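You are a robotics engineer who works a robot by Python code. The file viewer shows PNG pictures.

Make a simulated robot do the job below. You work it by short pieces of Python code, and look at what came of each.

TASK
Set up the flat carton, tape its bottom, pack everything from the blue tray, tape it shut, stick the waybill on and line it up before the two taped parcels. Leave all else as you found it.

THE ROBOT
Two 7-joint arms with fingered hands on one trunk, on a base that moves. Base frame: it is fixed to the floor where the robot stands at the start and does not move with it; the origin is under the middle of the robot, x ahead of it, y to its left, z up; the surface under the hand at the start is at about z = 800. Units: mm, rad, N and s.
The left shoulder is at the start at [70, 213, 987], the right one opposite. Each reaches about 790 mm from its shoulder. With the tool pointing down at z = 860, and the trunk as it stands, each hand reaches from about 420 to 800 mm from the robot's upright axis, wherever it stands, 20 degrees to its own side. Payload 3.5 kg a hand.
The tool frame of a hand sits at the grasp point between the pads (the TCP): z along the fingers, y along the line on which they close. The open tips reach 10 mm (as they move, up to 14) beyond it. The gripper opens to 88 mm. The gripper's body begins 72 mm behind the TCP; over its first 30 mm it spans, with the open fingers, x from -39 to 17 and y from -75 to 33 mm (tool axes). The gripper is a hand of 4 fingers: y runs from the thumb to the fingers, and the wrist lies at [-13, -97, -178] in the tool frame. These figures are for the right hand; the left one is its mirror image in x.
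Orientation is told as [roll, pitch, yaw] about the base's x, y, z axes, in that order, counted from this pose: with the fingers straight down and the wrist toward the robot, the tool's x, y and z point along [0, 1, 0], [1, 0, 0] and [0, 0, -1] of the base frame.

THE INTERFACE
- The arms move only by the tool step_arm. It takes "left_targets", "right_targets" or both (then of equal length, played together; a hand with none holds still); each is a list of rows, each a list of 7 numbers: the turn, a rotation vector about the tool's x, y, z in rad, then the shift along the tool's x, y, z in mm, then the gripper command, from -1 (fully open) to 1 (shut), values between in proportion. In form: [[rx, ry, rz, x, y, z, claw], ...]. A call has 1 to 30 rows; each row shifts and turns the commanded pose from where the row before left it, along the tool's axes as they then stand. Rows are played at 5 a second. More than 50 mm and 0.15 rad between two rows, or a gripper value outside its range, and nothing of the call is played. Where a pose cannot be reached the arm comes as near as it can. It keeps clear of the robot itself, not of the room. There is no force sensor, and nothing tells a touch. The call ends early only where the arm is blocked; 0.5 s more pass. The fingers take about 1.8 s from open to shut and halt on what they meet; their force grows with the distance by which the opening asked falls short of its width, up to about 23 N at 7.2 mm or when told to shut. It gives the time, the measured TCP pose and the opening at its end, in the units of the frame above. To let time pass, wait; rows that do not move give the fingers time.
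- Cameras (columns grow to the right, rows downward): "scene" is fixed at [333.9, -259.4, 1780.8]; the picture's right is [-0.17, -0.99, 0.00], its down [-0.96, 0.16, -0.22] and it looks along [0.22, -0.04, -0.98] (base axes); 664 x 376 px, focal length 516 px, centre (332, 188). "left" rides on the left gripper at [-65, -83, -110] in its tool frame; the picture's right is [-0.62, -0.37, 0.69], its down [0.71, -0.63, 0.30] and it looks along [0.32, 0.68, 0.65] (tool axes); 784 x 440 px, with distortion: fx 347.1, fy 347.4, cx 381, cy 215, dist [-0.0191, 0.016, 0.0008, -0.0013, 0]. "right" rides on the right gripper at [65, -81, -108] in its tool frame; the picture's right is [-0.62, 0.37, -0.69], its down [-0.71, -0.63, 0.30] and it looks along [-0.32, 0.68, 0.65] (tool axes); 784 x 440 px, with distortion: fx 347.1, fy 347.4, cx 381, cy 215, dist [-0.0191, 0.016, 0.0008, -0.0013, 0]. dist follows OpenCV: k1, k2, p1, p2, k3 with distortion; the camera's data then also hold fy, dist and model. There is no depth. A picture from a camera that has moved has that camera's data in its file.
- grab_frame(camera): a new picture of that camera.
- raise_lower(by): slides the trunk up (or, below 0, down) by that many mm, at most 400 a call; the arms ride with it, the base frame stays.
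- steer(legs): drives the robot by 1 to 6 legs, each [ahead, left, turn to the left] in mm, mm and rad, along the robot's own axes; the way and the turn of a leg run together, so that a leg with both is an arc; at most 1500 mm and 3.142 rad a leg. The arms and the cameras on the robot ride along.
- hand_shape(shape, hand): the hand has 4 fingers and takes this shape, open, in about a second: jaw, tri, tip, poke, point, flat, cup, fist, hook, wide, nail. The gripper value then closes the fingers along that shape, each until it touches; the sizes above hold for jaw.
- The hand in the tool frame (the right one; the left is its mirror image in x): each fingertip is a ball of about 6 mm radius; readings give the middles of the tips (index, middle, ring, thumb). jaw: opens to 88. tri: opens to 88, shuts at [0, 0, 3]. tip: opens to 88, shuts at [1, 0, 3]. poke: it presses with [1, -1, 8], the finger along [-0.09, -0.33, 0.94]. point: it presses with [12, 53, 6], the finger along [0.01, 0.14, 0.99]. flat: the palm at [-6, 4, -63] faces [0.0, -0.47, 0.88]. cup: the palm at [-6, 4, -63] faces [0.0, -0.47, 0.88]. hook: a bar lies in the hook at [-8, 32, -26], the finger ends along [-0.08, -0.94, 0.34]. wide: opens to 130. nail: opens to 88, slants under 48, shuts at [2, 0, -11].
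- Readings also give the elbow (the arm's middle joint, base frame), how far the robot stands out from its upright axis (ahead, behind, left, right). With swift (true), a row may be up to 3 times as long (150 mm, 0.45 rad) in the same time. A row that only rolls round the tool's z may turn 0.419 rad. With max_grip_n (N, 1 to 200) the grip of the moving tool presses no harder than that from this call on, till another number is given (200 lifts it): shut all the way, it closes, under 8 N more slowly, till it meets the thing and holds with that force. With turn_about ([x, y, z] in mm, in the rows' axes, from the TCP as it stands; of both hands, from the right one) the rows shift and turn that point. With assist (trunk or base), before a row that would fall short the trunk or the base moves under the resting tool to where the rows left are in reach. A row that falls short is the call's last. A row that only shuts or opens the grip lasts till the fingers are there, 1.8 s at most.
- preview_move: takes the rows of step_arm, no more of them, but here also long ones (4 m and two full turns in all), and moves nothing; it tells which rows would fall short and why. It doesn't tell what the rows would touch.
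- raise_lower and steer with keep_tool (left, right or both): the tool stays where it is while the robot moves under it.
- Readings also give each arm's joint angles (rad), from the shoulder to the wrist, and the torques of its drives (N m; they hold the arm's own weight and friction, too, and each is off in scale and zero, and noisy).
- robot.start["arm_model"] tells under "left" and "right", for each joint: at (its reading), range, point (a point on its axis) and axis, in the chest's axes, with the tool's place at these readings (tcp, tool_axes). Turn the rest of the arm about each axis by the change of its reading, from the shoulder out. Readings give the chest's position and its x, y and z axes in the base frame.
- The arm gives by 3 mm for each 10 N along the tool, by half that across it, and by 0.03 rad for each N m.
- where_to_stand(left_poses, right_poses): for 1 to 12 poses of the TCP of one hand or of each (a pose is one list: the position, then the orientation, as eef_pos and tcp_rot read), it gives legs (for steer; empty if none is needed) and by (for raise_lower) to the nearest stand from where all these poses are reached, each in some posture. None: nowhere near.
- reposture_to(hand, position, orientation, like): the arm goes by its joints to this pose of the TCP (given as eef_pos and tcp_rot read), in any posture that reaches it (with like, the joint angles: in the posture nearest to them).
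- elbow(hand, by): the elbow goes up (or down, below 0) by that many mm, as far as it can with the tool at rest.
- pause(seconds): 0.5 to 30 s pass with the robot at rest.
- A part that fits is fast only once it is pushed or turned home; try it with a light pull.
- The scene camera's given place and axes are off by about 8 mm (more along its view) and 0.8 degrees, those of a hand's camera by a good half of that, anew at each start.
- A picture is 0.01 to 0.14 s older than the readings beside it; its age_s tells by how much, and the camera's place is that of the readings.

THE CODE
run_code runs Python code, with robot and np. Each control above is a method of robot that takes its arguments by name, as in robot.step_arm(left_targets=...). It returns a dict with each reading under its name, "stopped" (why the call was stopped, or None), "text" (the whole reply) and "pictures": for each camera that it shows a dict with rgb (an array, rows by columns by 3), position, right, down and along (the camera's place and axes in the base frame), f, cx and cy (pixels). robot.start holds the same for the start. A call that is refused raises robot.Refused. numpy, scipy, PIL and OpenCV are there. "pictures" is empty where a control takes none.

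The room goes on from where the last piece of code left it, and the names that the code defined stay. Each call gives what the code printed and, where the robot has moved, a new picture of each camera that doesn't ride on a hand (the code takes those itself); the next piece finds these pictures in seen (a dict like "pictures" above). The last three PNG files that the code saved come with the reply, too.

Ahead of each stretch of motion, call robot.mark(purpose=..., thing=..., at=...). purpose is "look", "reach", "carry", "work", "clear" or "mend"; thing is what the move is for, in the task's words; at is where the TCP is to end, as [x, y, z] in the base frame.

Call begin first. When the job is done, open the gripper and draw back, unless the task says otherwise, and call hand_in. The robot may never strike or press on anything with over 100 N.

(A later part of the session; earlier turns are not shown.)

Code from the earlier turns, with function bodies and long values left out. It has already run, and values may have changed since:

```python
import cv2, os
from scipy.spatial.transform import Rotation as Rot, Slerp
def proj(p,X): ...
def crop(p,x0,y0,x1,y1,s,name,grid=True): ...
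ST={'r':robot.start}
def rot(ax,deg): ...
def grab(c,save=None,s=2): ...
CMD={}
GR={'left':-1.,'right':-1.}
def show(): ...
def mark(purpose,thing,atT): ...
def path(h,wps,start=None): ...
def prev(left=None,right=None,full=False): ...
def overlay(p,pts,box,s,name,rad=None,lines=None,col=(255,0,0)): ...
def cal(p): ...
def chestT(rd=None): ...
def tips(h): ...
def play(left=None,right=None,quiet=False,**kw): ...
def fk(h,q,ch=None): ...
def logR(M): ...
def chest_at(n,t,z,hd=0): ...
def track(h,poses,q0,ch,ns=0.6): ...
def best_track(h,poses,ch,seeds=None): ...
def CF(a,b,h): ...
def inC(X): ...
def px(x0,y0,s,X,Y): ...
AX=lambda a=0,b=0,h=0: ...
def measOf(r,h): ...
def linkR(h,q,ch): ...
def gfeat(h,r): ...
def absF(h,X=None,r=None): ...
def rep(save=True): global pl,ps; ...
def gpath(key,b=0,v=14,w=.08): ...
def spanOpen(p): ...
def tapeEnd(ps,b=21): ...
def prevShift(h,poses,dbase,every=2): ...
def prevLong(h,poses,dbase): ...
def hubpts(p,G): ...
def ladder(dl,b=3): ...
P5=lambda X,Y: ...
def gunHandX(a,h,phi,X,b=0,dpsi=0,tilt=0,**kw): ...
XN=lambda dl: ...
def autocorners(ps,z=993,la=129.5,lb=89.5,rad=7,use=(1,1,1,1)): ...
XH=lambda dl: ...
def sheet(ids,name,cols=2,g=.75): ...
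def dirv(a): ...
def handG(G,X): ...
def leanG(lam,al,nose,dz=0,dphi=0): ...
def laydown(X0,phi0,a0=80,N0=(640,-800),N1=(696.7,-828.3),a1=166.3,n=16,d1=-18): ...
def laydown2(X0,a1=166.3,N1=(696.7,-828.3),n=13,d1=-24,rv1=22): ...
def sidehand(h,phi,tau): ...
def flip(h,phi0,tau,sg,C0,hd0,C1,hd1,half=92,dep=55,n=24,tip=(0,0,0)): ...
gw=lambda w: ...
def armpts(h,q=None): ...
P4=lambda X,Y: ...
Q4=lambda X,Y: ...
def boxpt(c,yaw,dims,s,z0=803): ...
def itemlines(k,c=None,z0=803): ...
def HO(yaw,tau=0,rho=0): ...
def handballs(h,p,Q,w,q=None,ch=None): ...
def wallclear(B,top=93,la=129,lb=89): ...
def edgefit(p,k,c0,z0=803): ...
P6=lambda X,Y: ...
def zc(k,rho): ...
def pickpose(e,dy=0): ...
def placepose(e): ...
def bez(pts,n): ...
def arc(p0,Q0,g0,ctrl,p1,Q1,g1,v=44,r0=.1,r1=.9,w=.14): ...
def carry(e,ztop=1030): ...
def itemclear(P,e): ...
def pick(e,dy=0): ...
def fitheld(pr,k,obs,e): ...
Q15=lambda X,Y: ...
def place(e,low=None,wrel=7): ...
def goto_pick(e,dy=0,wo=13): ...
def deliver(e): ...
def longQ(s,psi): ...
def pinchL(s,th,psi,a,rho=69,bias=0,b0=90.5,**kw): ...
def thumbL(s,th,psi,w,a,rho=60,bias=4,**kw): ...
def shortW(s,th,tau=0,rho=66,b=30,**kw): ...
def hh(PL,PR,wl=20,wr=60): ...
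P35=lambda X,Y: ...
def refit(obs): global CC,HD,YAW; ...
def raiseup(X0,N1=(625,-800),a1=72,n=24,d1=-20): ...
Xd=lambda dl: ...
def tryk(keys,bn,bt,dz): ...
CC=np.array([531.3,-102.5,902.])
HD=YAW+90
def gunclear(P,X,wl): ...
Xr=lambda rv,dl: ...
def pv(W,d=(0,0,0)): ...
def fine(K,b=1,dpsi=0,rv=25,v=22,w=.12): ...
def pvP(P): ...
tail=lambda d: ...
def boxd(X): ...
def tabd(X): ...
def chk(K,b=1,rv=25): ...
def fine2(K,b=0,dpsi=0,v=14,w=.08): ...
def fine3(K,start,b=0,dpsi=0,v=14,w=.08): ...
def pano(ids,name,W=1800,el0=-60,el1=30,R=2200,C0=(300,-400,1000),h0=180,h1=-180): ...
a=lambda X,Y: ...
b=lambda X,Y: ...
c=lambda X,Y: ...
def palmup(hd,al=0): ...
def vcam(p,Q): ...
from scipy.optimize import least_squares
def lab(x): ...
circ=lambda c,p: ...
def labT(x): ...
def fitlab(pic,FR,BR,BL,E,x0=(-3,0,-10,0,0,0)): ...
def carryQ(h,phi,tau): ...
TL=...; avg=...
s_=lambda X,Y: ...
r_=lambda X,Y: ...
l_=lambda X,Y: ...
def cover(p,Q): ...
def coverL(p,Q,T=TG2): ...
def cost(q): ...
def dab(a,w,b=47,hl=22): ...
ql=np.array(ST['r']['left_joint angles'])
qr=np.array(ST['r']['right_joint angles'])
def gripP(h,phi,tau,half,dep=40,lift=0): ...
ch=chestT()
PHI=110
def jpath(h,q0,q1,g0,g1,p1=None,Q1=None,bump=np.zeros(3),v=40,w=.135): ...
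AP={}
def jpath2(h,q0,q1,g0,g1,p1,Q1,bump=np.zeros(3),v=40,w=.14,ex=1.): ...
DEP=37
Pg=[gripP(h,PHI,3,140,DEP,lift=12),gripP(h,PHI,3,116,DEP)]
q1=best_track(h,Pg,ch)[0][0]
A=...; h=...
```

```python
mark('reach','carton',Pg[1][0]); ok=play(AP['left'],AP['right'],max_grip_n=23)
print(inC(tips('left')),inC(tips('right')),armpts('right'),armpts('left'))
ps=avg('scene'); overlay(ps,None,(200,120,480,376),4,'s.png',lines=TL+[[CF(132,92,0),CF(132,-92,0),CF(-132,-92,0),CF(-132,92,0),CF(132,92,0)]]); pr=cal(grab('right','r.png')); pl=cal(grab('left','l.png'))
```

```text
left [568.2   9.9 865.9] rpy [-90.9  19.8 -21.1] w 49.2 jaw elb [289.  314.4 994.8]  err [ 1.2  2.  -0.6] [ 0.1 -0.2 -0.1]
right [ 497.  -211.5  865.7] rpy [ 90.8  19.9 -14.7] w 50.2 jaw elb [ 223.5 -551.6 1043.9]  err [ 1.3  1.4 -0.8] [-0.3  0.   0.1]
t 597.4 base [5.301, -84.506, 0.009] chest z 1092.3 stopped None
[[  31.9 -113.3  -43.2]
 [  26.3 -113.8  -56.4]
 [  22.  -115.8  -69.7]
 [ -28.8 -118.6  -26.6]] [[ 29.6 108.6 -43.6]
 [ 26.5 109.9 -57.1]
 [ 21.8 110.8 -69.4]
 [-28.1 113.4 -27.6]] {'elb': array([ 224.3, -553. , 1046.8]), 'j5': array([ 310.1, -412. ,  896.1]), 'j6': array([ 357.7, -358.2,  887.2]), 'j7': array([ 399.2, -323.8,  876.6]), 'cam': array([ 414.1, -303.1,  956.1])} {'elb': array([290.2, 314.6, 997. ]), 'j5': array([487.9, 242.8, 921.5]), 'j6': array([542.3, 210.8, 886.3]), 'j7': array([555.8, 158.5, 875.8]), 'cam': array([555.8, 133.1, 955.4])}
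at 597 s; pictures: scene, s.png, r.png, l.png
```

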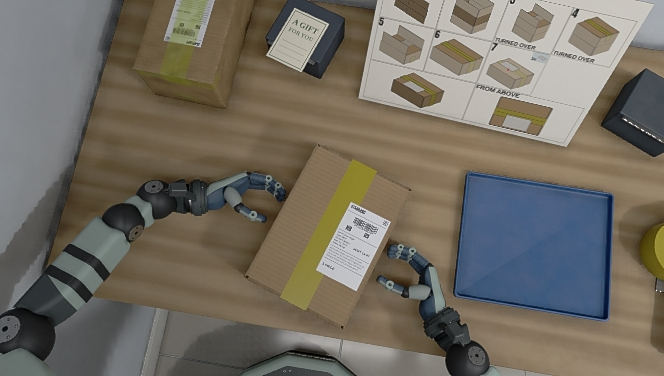

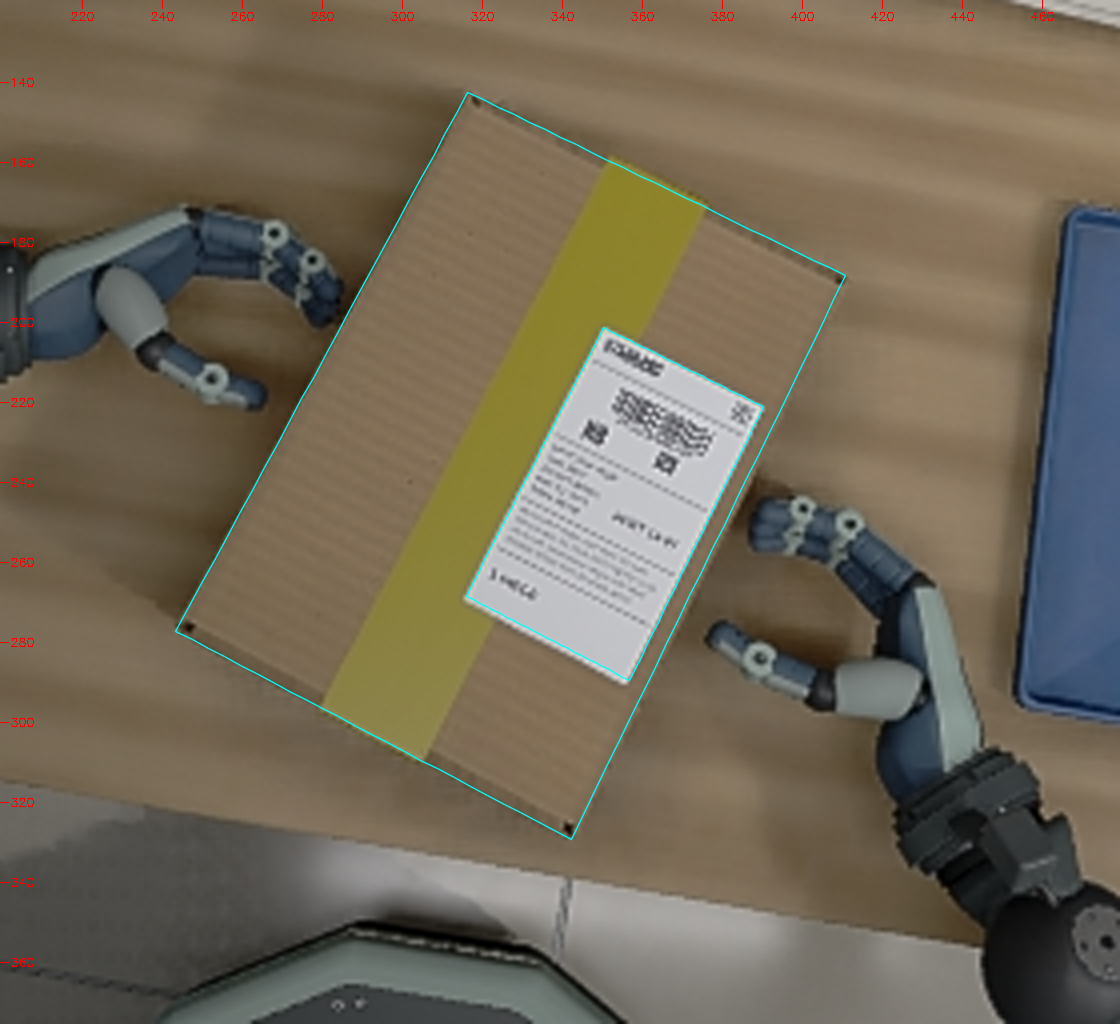

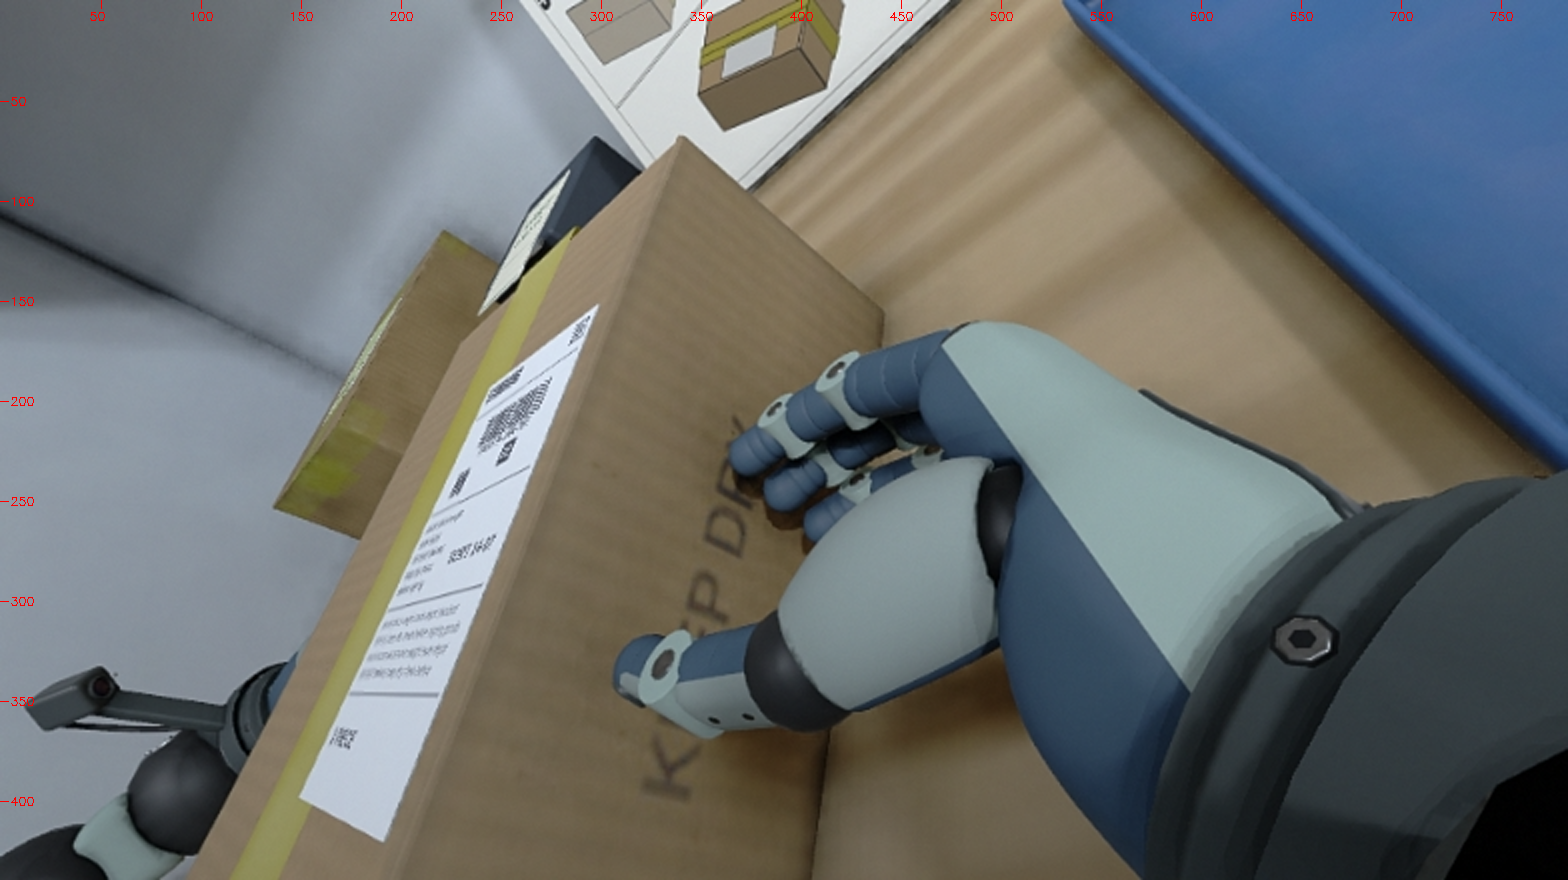

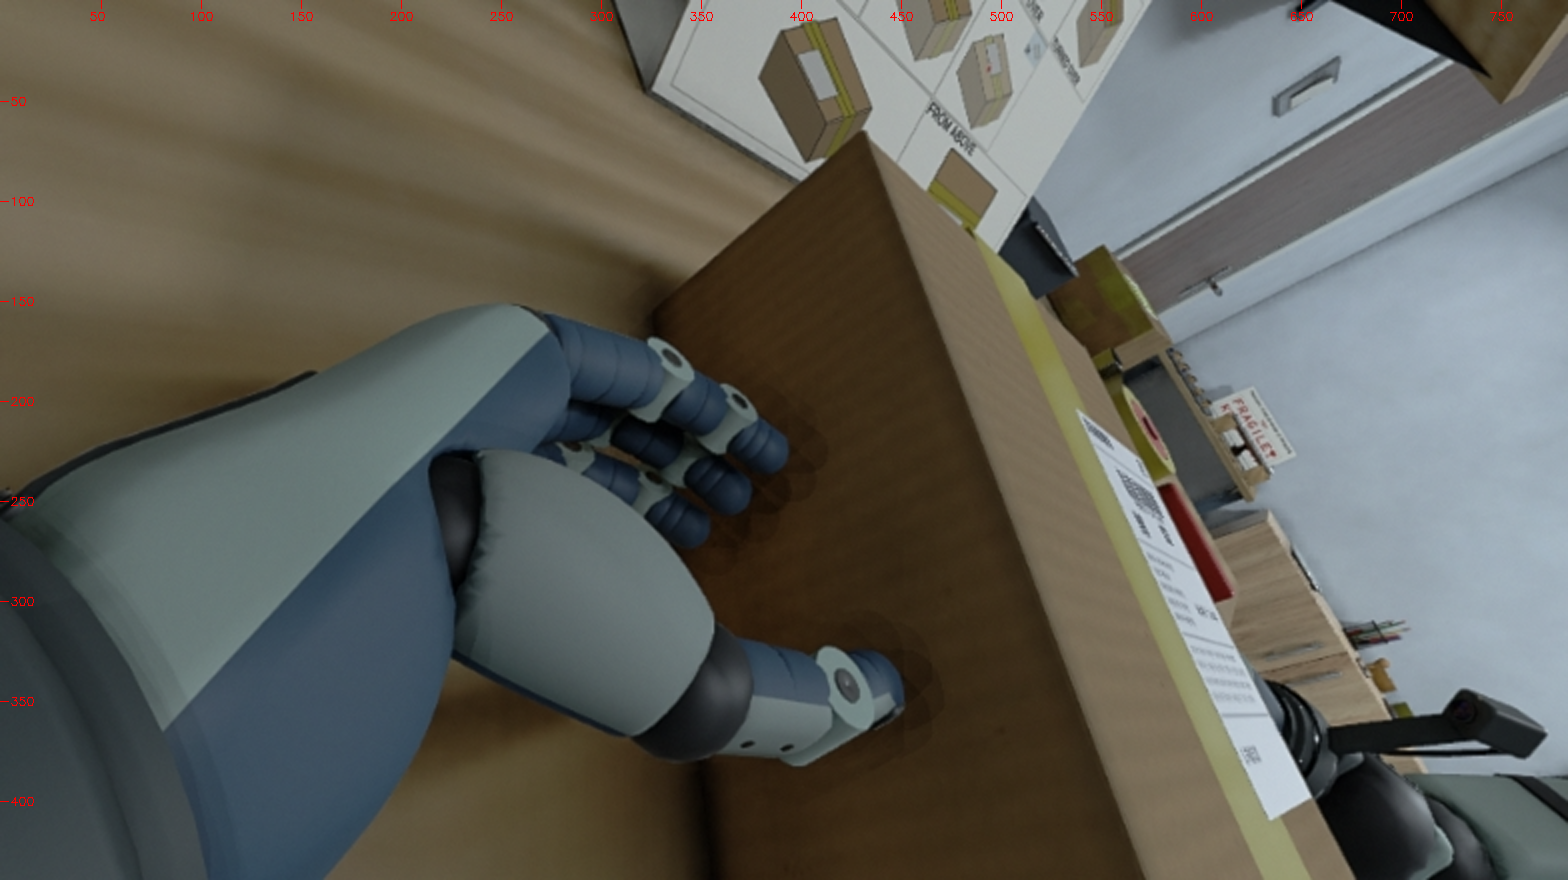

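```python
def gw_(h,half,lift=0,tau=2): 
    p,Q,_=gripP(h,PHI,tau,half,DEP,lift); return dict(p=p+AX(0,1,0),R=Q)
SQ={h:path(h,[dict(**gw_(h,104),n=2),dict(**gw_(h,94.5),n=3),dict(n=1)]) for h in('left','right')}
mark('reach','carton',SQ['right'][-1][0]); play(SQ['left'],SQ['right'])
FC=lambda:[(absF(h)@rot('z',HD)).round(1) for h in('left','right')]
print(inC(tips('left')),inC(tips('right')),FC())
F_=FC()
if min(abs(F_[0][1]),abs(F_[1][1]))>12:
    UPP={h:path(h,[dict(d=(0,0,25),v=8)]) for h in('left','right')}; mark('carry','carton to the two taped parcels',UPP['right'][-1][0]); play(UPP['left'],UPP['right']); print(inC(tips('left')),inC(tips('right')),FC())
pr=cal(grab('right','r.png')); pl=cal(grab('left','l.png'))
```

```text
left [564.9  -3.3 864.6] rpy [-90.2  19.7 -18.1] w 48.9 jaw elb [282.  317.9 994.2]  err [ 4.8 10.2 -1.9] [ 0.4 -0.4  1.7]
right [ 502.6 -200.   865.5] rpy [ 90.4  19.8 -17.4] w 48.7 jaw elb [ 231.3 -547.4 1041.3]  err [ 0.7 -6.6 -1. ] [-0.4 -0.1 -1.5]
t 599.1 base [5.301, -84.506, 0.009] chest z 1091.6 stopped None
[[  30.9 -100.9  -45.1]
 [  27.  -101.3  -58. ]
 [  23.  -103.6  -70.9]
 [ -27.9 -103.5  -28. ]] [[ 31.3  98.3 -43.6]
 [ 27.6  98.  -56.3]
 [ 23.8  99.2 -69.5]
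 [-26.3  99.3 -27.9]] [array([ -1.1, -15.6,   0.5]), array([-3.2, 19.1,  0.9])]
left [566.2  -3.3 886.6] rpy [-90.2  20.1 -18.5] w 48.2 jaw elb [ 279.9  325.  1004.5]  err [ 6.2 10.3 -4.9] [ 0.5 -0.   1.4]
right [ 503.9 -199.2  886.6] rpy [ 90.   20.3 -17.8] w 42.3 jaw elb [ 228.6 -552.4 1055.6]  err [ 2.  -5.8 -4.9] [-0.6  0.5 -1.8]
t 600.4 base [5.395, -84.473, 0.009] chest z 1090.7 stopped None
[[  33.2 -101.6  -23.7]
 [  28.9 -102.6  -36.5]
 [  24.1 -104.   -49.1]
 [ -23.8 -102.5   -8.3]] [[ 33.   98.  -22.8]
 [ 28.1  97.6 -35.6]
 [ 24.   99.6 -49.6]
 [-17.8  98.9  -8.4]] [array([  0.2, -17.5,   4.4]), array([-8. , 16.5,  7.8])]
at 601 s; pictures: scene, r.png, l.png
```

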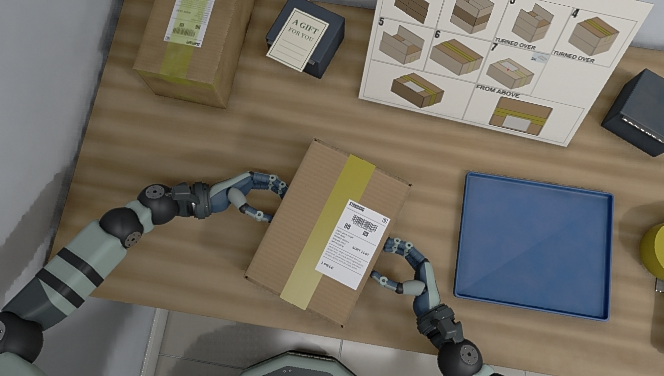

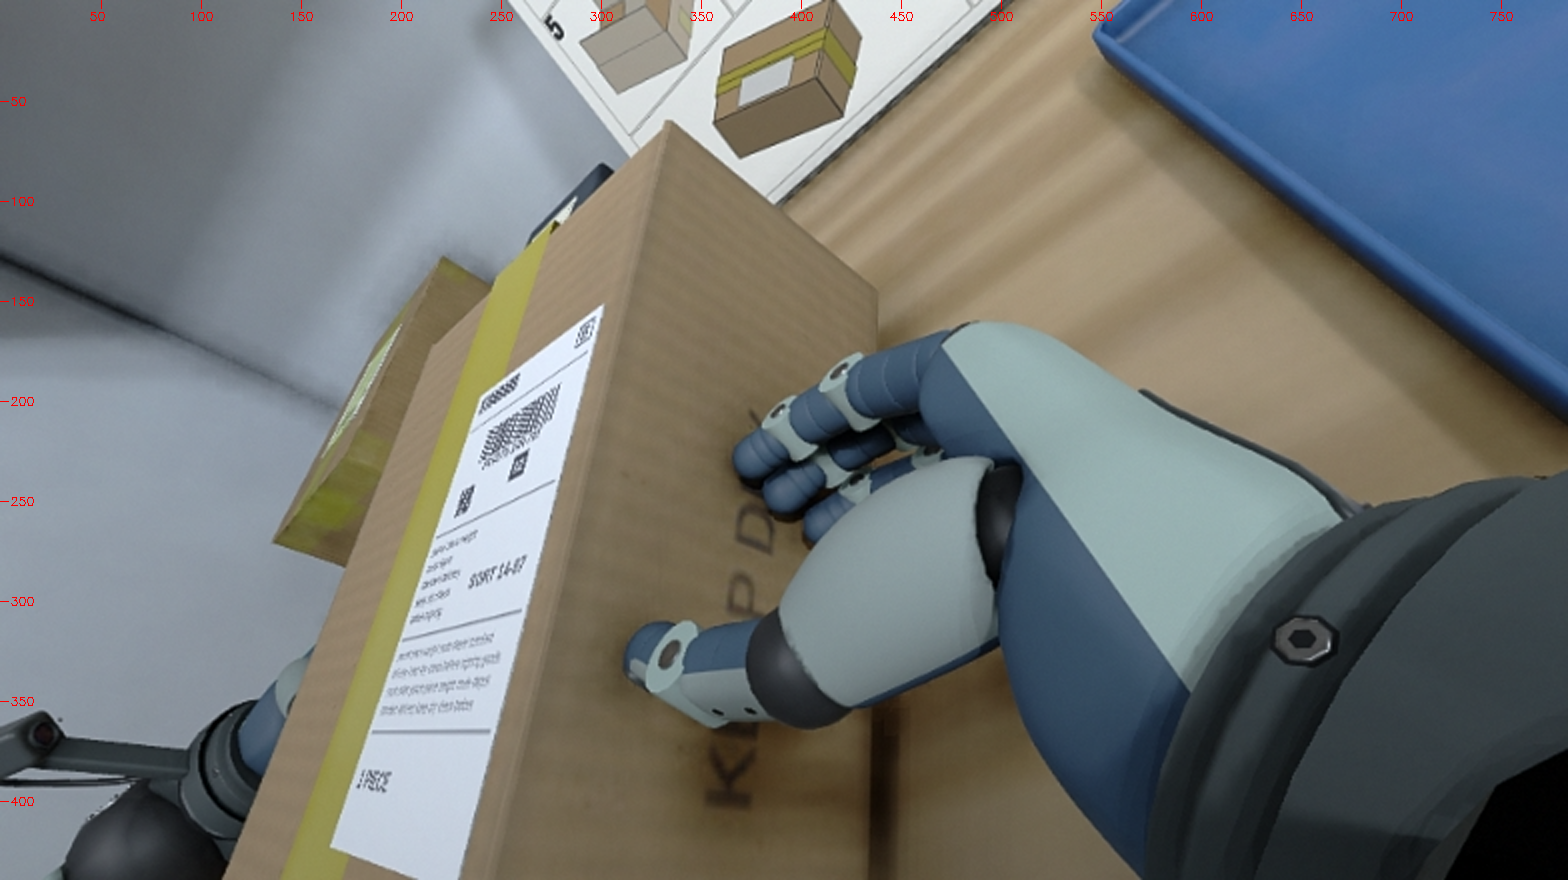

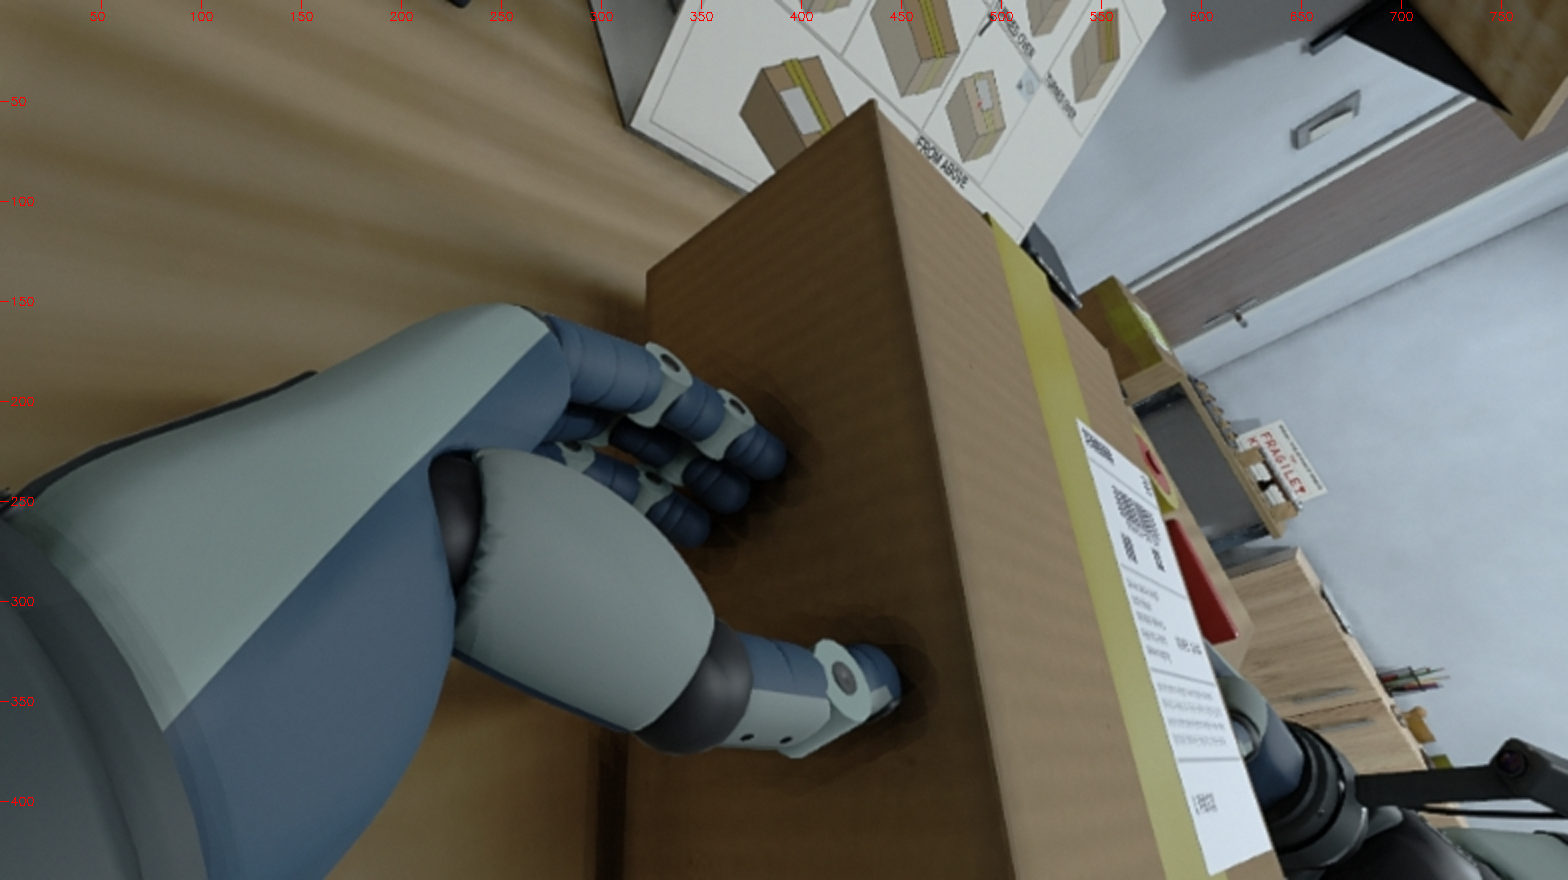

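```python
def boxpts(x,P):
    R_=rot('z',x[3])@rot('y',x[4])@rot('x',x[5]); return np.array(x[:3])+(np.array(P,float)*[1,-1,1])@R_.T
def fitbox(obs,x0):
    o=least_squares(lambda x:np.concatenate([proj(p,boxpts(x,[P]))[0]-np.array(uv) for p,P,uv in obs]),x0); x=o.x
    print('top centre',x[:3].round(1),'hd %.1f pitch(nose down +) %.1f roll %.1f'%tuple(x[3:]),'res',np.abs(o.fun).max().round(1),'bottom corners z',boxpts(x,[(132,-92,-103),(132,92,-103),(-132,-92,-103),(-132,92,-103)])[:,2].round(1)); return x
ps=avg('scene'); crop(ps,230,125,430,345,5,'s.png')
BX=fitbox([(pr,(132,92,0),(333.5,60)),(pr,(132,92,-103),(438.5,145.5)),(pr,(63.5,85,0),(301.5,152)),(pr,(-66,9,0),(165,423.5)),(pl,(132,-92,0),(436.5,49)),(pl,(132,-92,-103),(323,135.5)),(pl,(63.5,9,0),(538,209)),(pl,(-66,9,0),(604.5,437))],[*CC,HD,0,0])
print(ST['r']['left_fingertips'],ST['r']['right_fingertips'])
```

```text
top centre [532.5 -98.4 921. ] hd -19.4 pitch(nose down +) -5.2 roll 1.2 res 3.5 bottom corners z [832.4 828.6 808.4 804.6]
[[-4.1, 31.0, 3.3], [9.4, 31.3, 2.3], [22.9, 31.1, 0.9], [1.1, -27.9, 2.9]] [[4.6, 29.6, 2.4], [-9.1, 29.4, 2.8], [-23.6, 30.4, 0.8], [0.5, -23.1, 1.6]]
at 601 s; pictures: s.png
```

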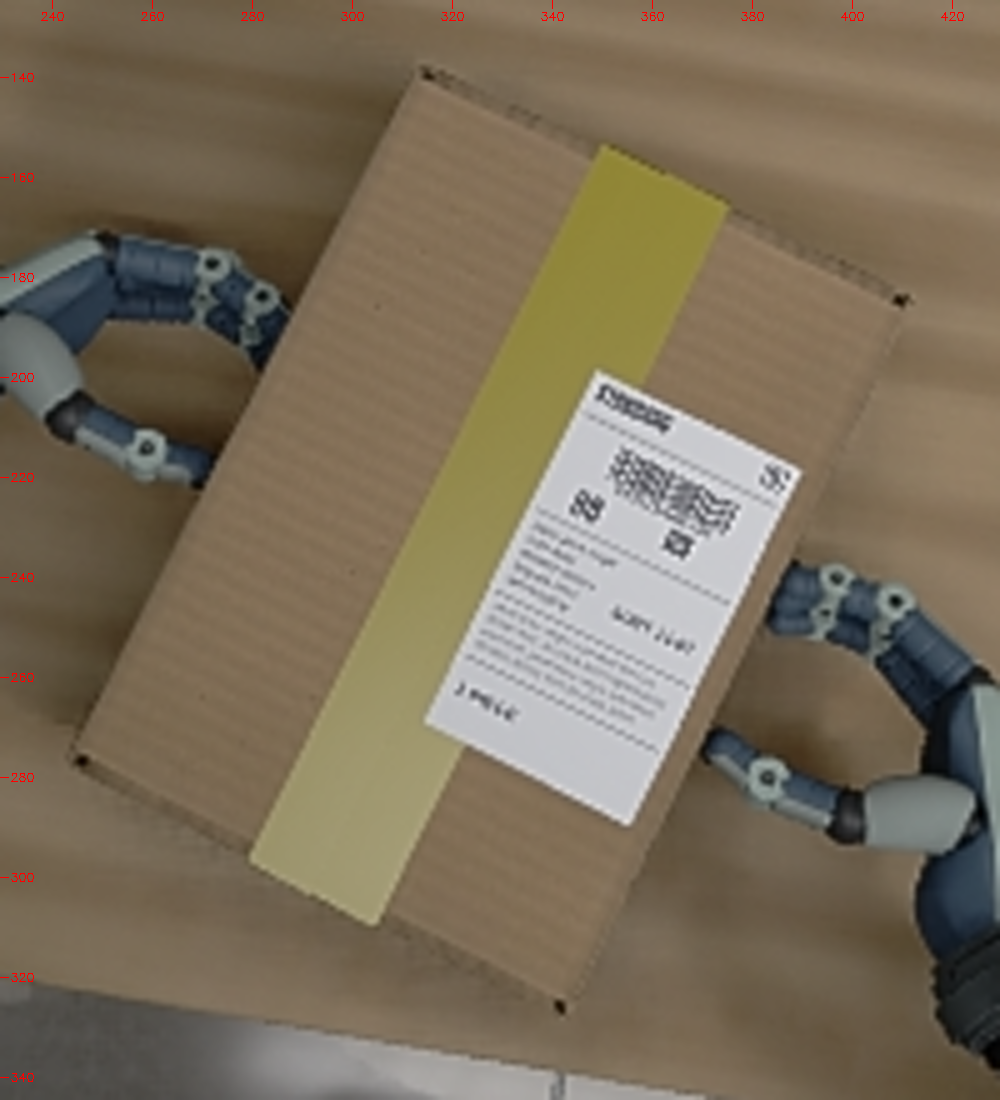

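```python
pr0,pl0=pr,pl
UPP={h:path(h,[dict(**gw_(h,91.5,25,tau=0.5),n=2),dict(d=(0,0,30),v=10)]) for h in('left','right')}; play(UPP['left'],UPP['right']); print(inC(tips('left')),inC(tips('right')),FC())
pr=cal(grab('right')); pl=cal(grab('left'))
def trackpts(p0,p1,pts):
    g0,g1=[cv2.cvtColor(p['rgb'],cv2.COLOR_RGB2GRAY) for p in(p0,p1)]; out=[]
    for u,v in pts:
        u0,v0=int(round(u)),int(round(v)); T=g0[v0-9:v0+10,u0-9:u0+10]; y0,x0=max(0,v0-40),max(0,u0-40); M=cv2.matchTemplate(g1[y0:v0+41,x0:u0+41],T,cv2.TM_CCOEFF_NORMED); j=np.unravel_index(M.argmax(),M.shape); out.append((x0+j[1]+9-u0,y0+j[0]+9-v0,round(float(M.max()),2)))
    return out
print(trackpts(pr0,pr,[(301.5,152),(165,423.5),(258,235),(366,388)]),trackpts(pl0,pl,[(538,209),(563,272),(602,400)]))
crop(pr,0,0,784,440,2,'r.png'); crop(pl,0,0,784,440,2,'l.png'); print(ST['r']['left_fingertips'],ST['r']['right_fingertips'])
```

```text
left [566.5  -1.2 916.7] rpy [-89.3  20.3 -16.7] w 49.8 jaw elb [ 280.   332.3 1023.5]  err [ 7.4 15.2 -4.8] [0.9 0.  1.5]
right [ 504.2 -197.9  916. ] rpy [ 89.6  20.2 -18.2] w 52.1 jaw elb [ 216.  -560.7 1066.5]  err [ 1.4 -7.4 -5.5] [-0.4  0.4 -0.6]
t 602.4 base [5.395, -84.473, 0.009] chest z 1093.4 stopped None
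[[  32.8 -104.4    7.1]
 [  28.6 -104.6   -6.4]
 [  23.6 -107.   -19.1]
 [ -27.5 -104.2   25.1]] [[ 35.4  94.9   6. ]
 [ 30.1  95.2  -7.3]
 [ 24.5  98.3 -20.5]
 [-28.3  97.5  24.1]] [array([ -3. , -23.5,   6.4]), array([-4.4, 22.4,  6.3])]
[(np.int64(4), np.int64(1), 0.95), (np.int64(7), np.int64(0), 0.99), (np.int64(5), np.int64(1), 0.93), (np.int64(7), np.int64(-4), 0.93)] [(np.int64(1), np.int64(1), 0.97), (np.int64(3), np.int64(2), 0.91), (np.int64(6), np.int64(2), 0.93)]
[[-4.8, 30.6, 3.4], [9.3, 31.4, 3.3], [22.9, 31.1, 0.9], [-0.8, -32.1, 2.4]] [[4.9, 32.1, 4.3], [-9.4, 31.7, 4.1], [-23.7, 31.0, 1.1], [-0.1, -33.9, 1.5]]
at 602 s; pictures: scene, r.png, l.png
```

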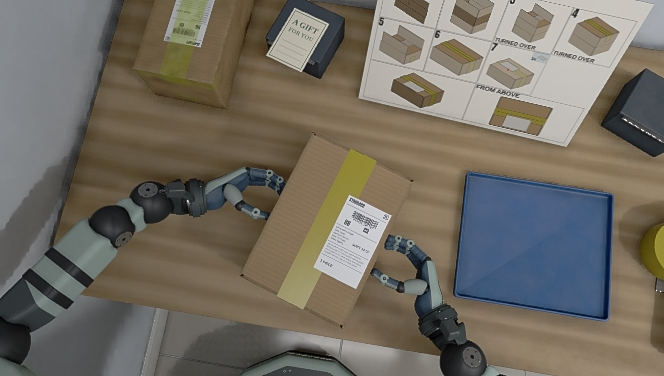

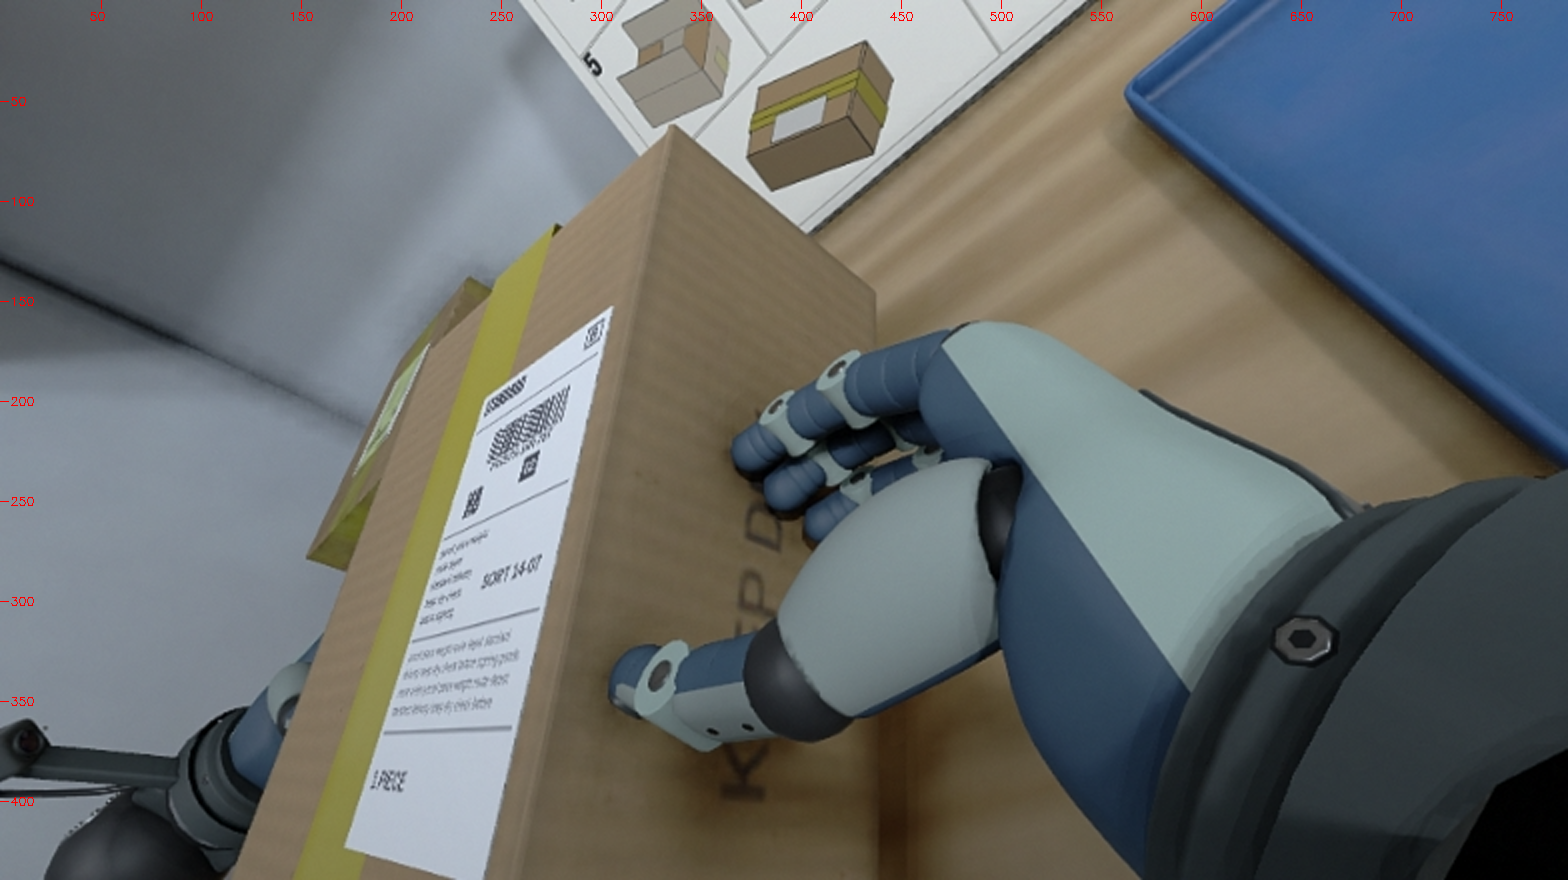

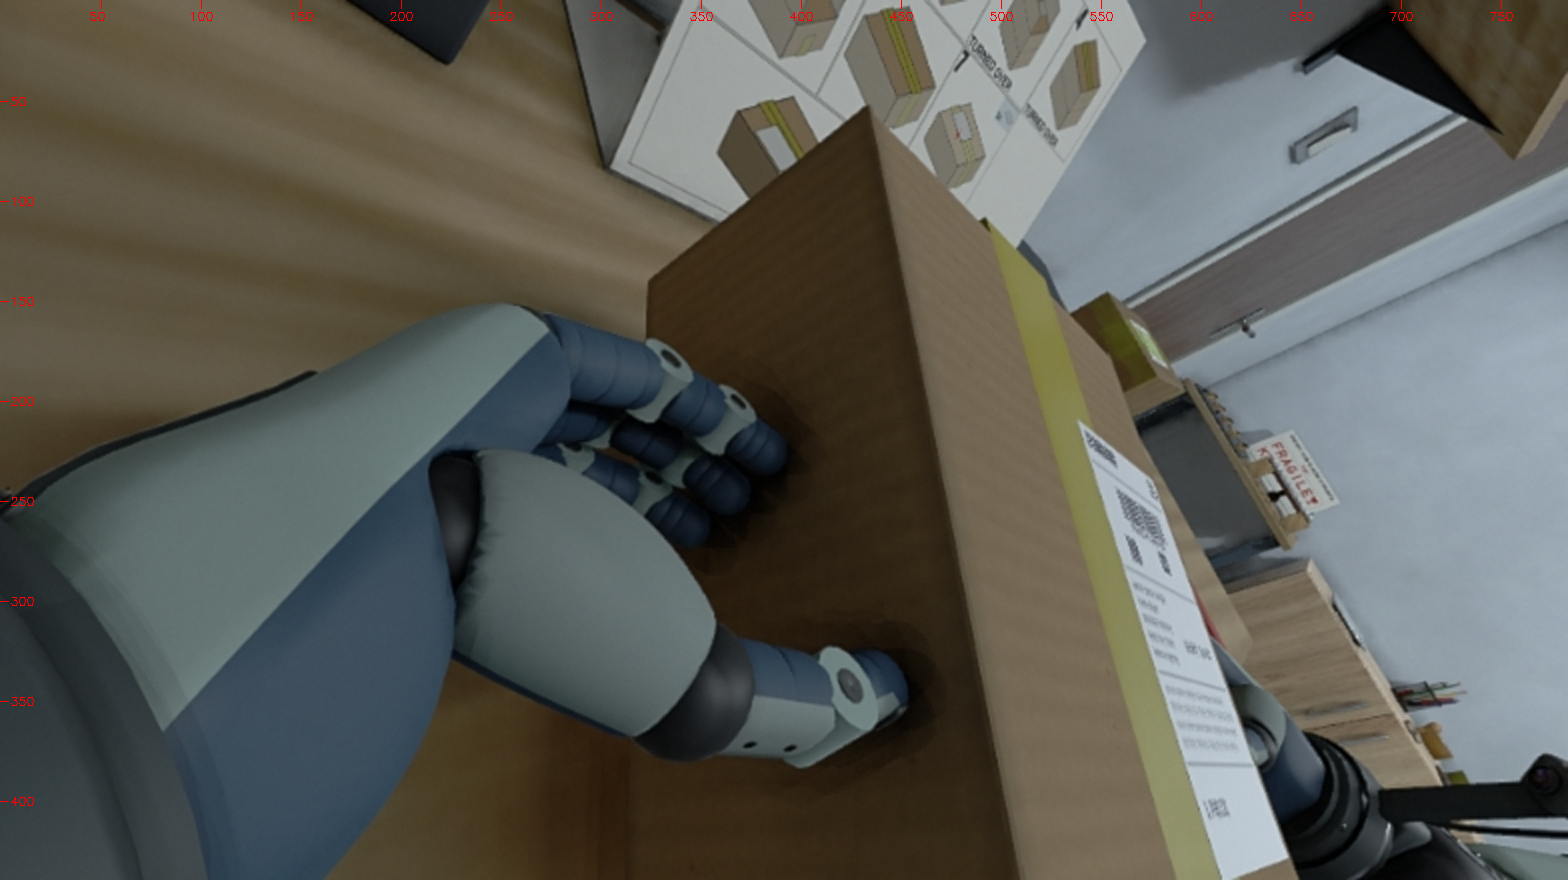

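```python
pr0,pl0=pr,pl
ST['r']=robot.pause(seconds=2); pr=cal(grab('right')); pl=cal(grab('left'))
PTR=[(305.5,153),(172,423.5),(263,236),(373,384)]; PTL=[(539,210),(566,274),(608,402)]
print(trackpts(pr0,pr,PTR),trackpts(pl0,pl,PTL)); print(ST['r']['left_fingertips'],ST['r']['right_fingertips'],FC()); show()
```

```text
[(np.int64(31), np.int64(-31), 0.5), (np.int64(0), np.int64(-31), 0.64), (np.int64(31), np.int64(-3), 0.53), (np.int64(11), np.int64(-7), 0.73)] [(np.int64(-30), np.int64(26), 0.56), (np.int64(4), np.int64(-31), 0.51), (np.int64(-5), np.int64(-25), 0.75)]
[[-4.8, 30.6, 3.4], [7.8, 25.9, 2.9], [22.9, 31.1, 0.9], [3.3, -27.8, 2.0]] [[4.9, 32.1, 4.3], [-8.8, 28.1, 3.2], [-23.7, 31.0, 1.1], [-0.4, -23.9, 1.8]] [array([ -2.4, -24.2,   5.7]), array([ 1.3, 25.9,  3. ])]
left [566.7  -0.8 917. ] rpy [-89.6  20.1 -17.1] w 45.8 jaw elb [ 280.6  335.5 1019.5]  err [ 7.5 15.6 -4.5] [ 0.6 -0.1  1.1]
right [ 502.1 -198.8  918.4] rpy [ 90.1  19.9 -17. ] w 44.7 jaw elb [ 215.  -559.1 1065. ]  err [-0.8 -8.2 -3.1] [-0.1 -0.   0.4]
t 604.4 base [5.301, -84.506, 0.009] chest z 1093.5 stopped None
at 604 s; pictures: scene
```

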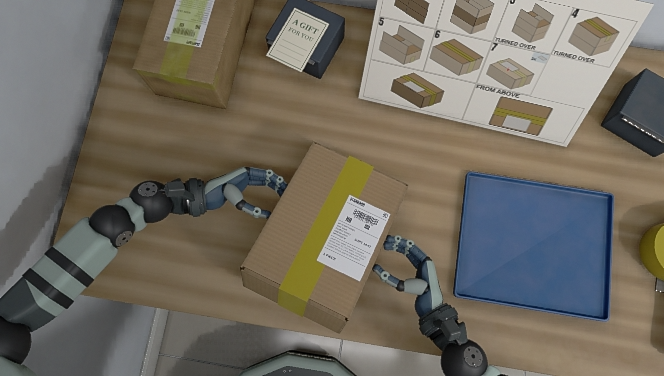

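```python
crop(pr,0,0,784,440,2,'r.png'); crop(pl,0,0,784,440,2,'l.png'); ps=avg('scene'); crop(ps,220,125,430,345,5,'s.png')
```

```text
at 604 s; pictures: r.png, l.png, s.png
```

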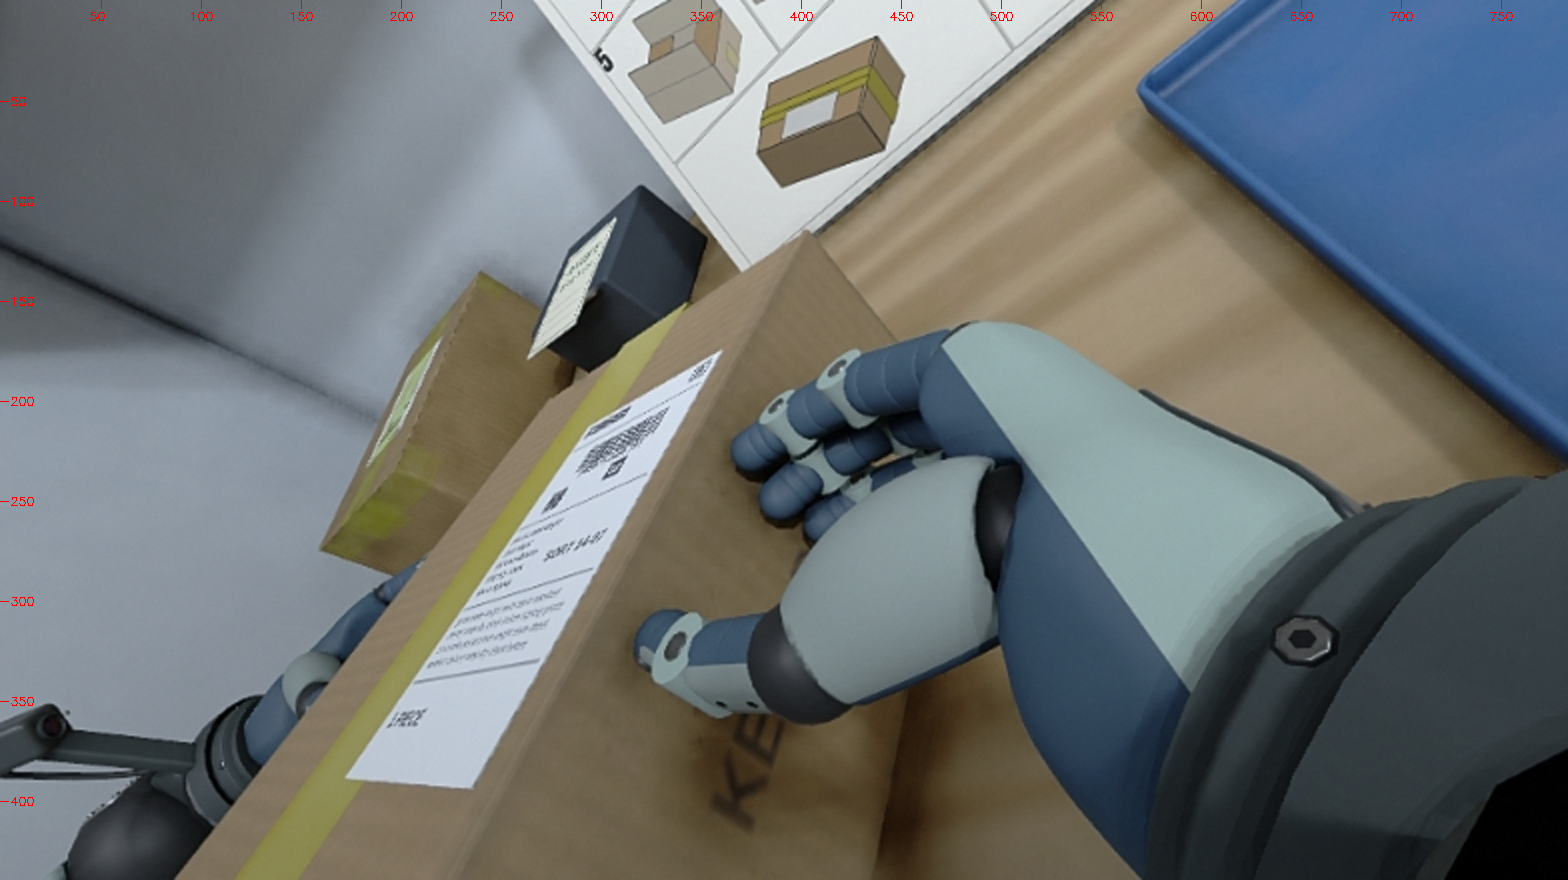

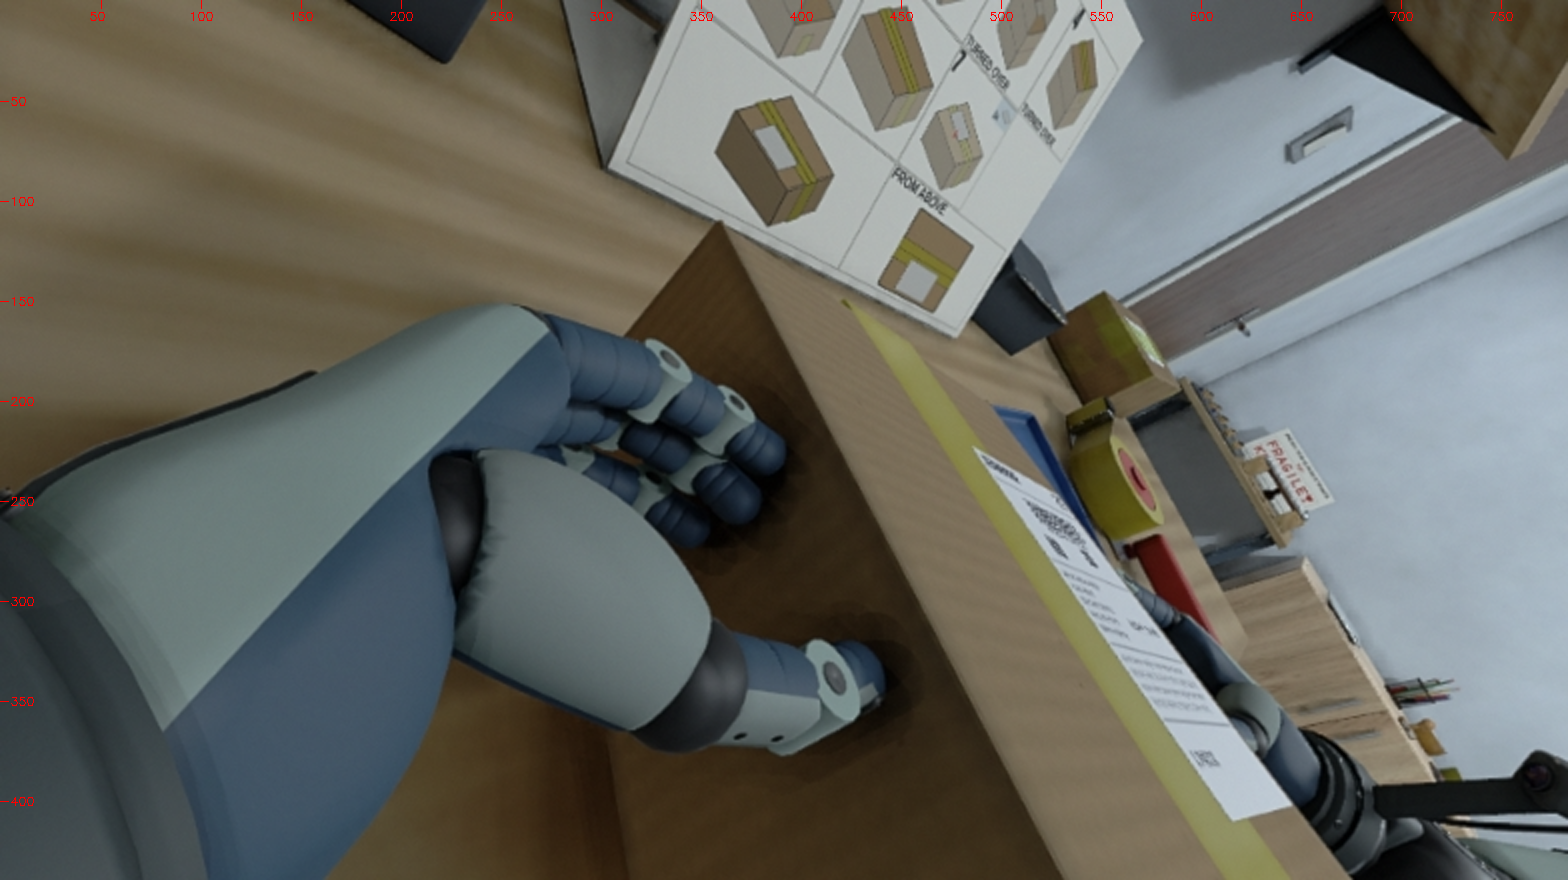

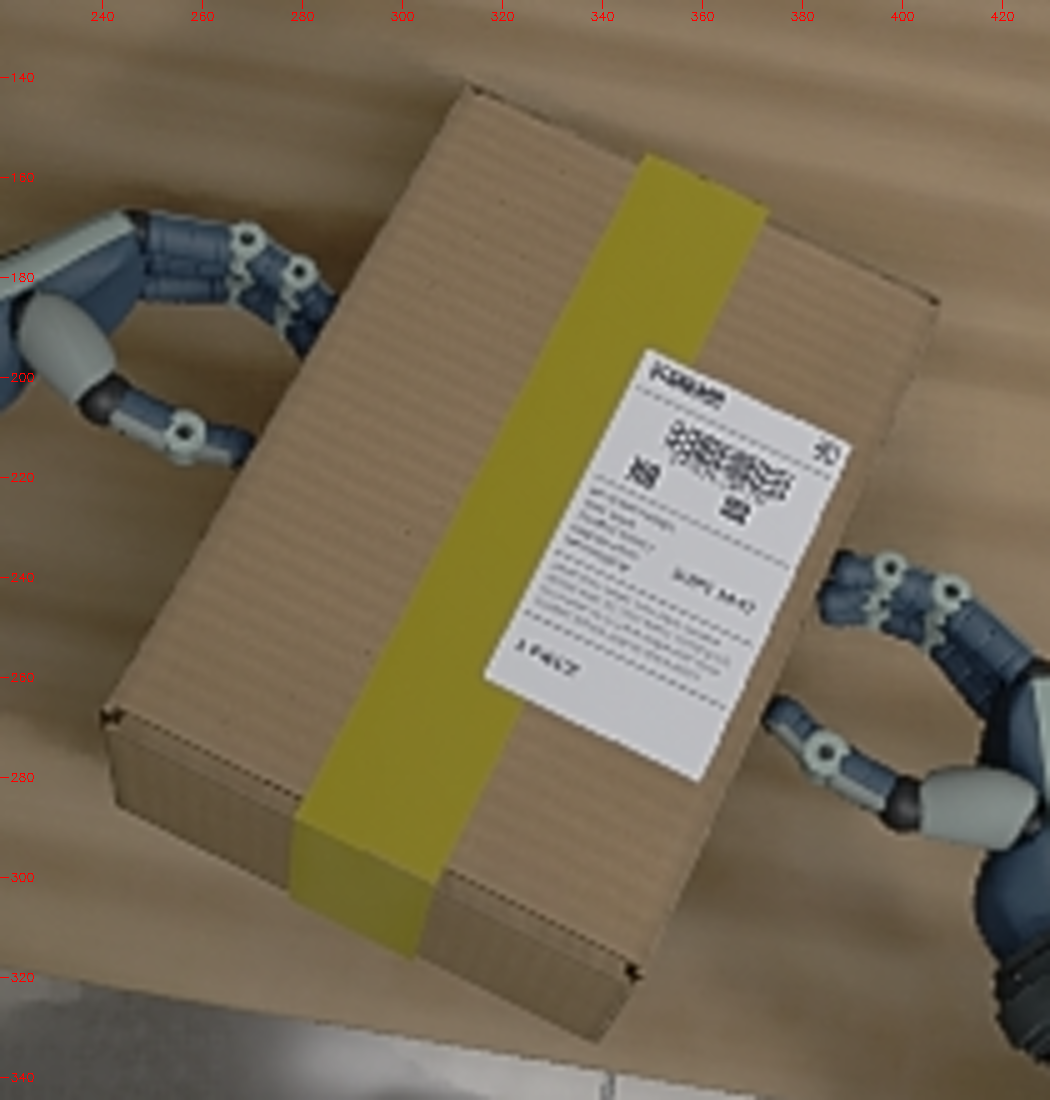

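```python
s_=lambda X,Y:px(220,125,5,X,Y)
BX=fitbox([(pr,(132,92,0),(403,115)),(pr,(63.5,85,0),(360.5,175.5)),(pr,(-66,9,0),(172.5,388.5)),(pr,(-66,85,0),(236,394)),(pl,(132,-92,0),(360,110)),(pl,(63.5,9,0),(486,223)),(pl,(-66,9,0),(616,410)),(ps,(63.5,9,0),s_(646,348)),(ps,(-66,85,0),s_(700,782)),(ps,(-132,92,-103),s_(600,1044)),(ps,(-132,-92,-103),s_(117,803))],[*CC,HD,15,0])
Rb=rot('z',BX[3])@rot('y',BX[4])@rot('x',BX[5])
for h in('left','right'): print(h,((tips(h)-BX[:3])@Rb*[1,-1,1]).round())
```

```text
top centre [ 540.9 -102.2  933.9] hd -16.2 pitch(nose down +) 14.9 roll 0.8 res 2.6 bottom corners z [801.6 799.2 869.6 867.1]
left [[  32. -100.  -17.]
 [  26. -101.  -29.]
 [  30. -103.  -44.]
 [ -27. -103.  -19.]]
right [[ 27. 100. -14.]
 [ 21. 101. -27.]
 [ 23. 103. -42.]
 [-30. 102. -14.]]
at 604 s; pictures: none, as the robot has not moved
```

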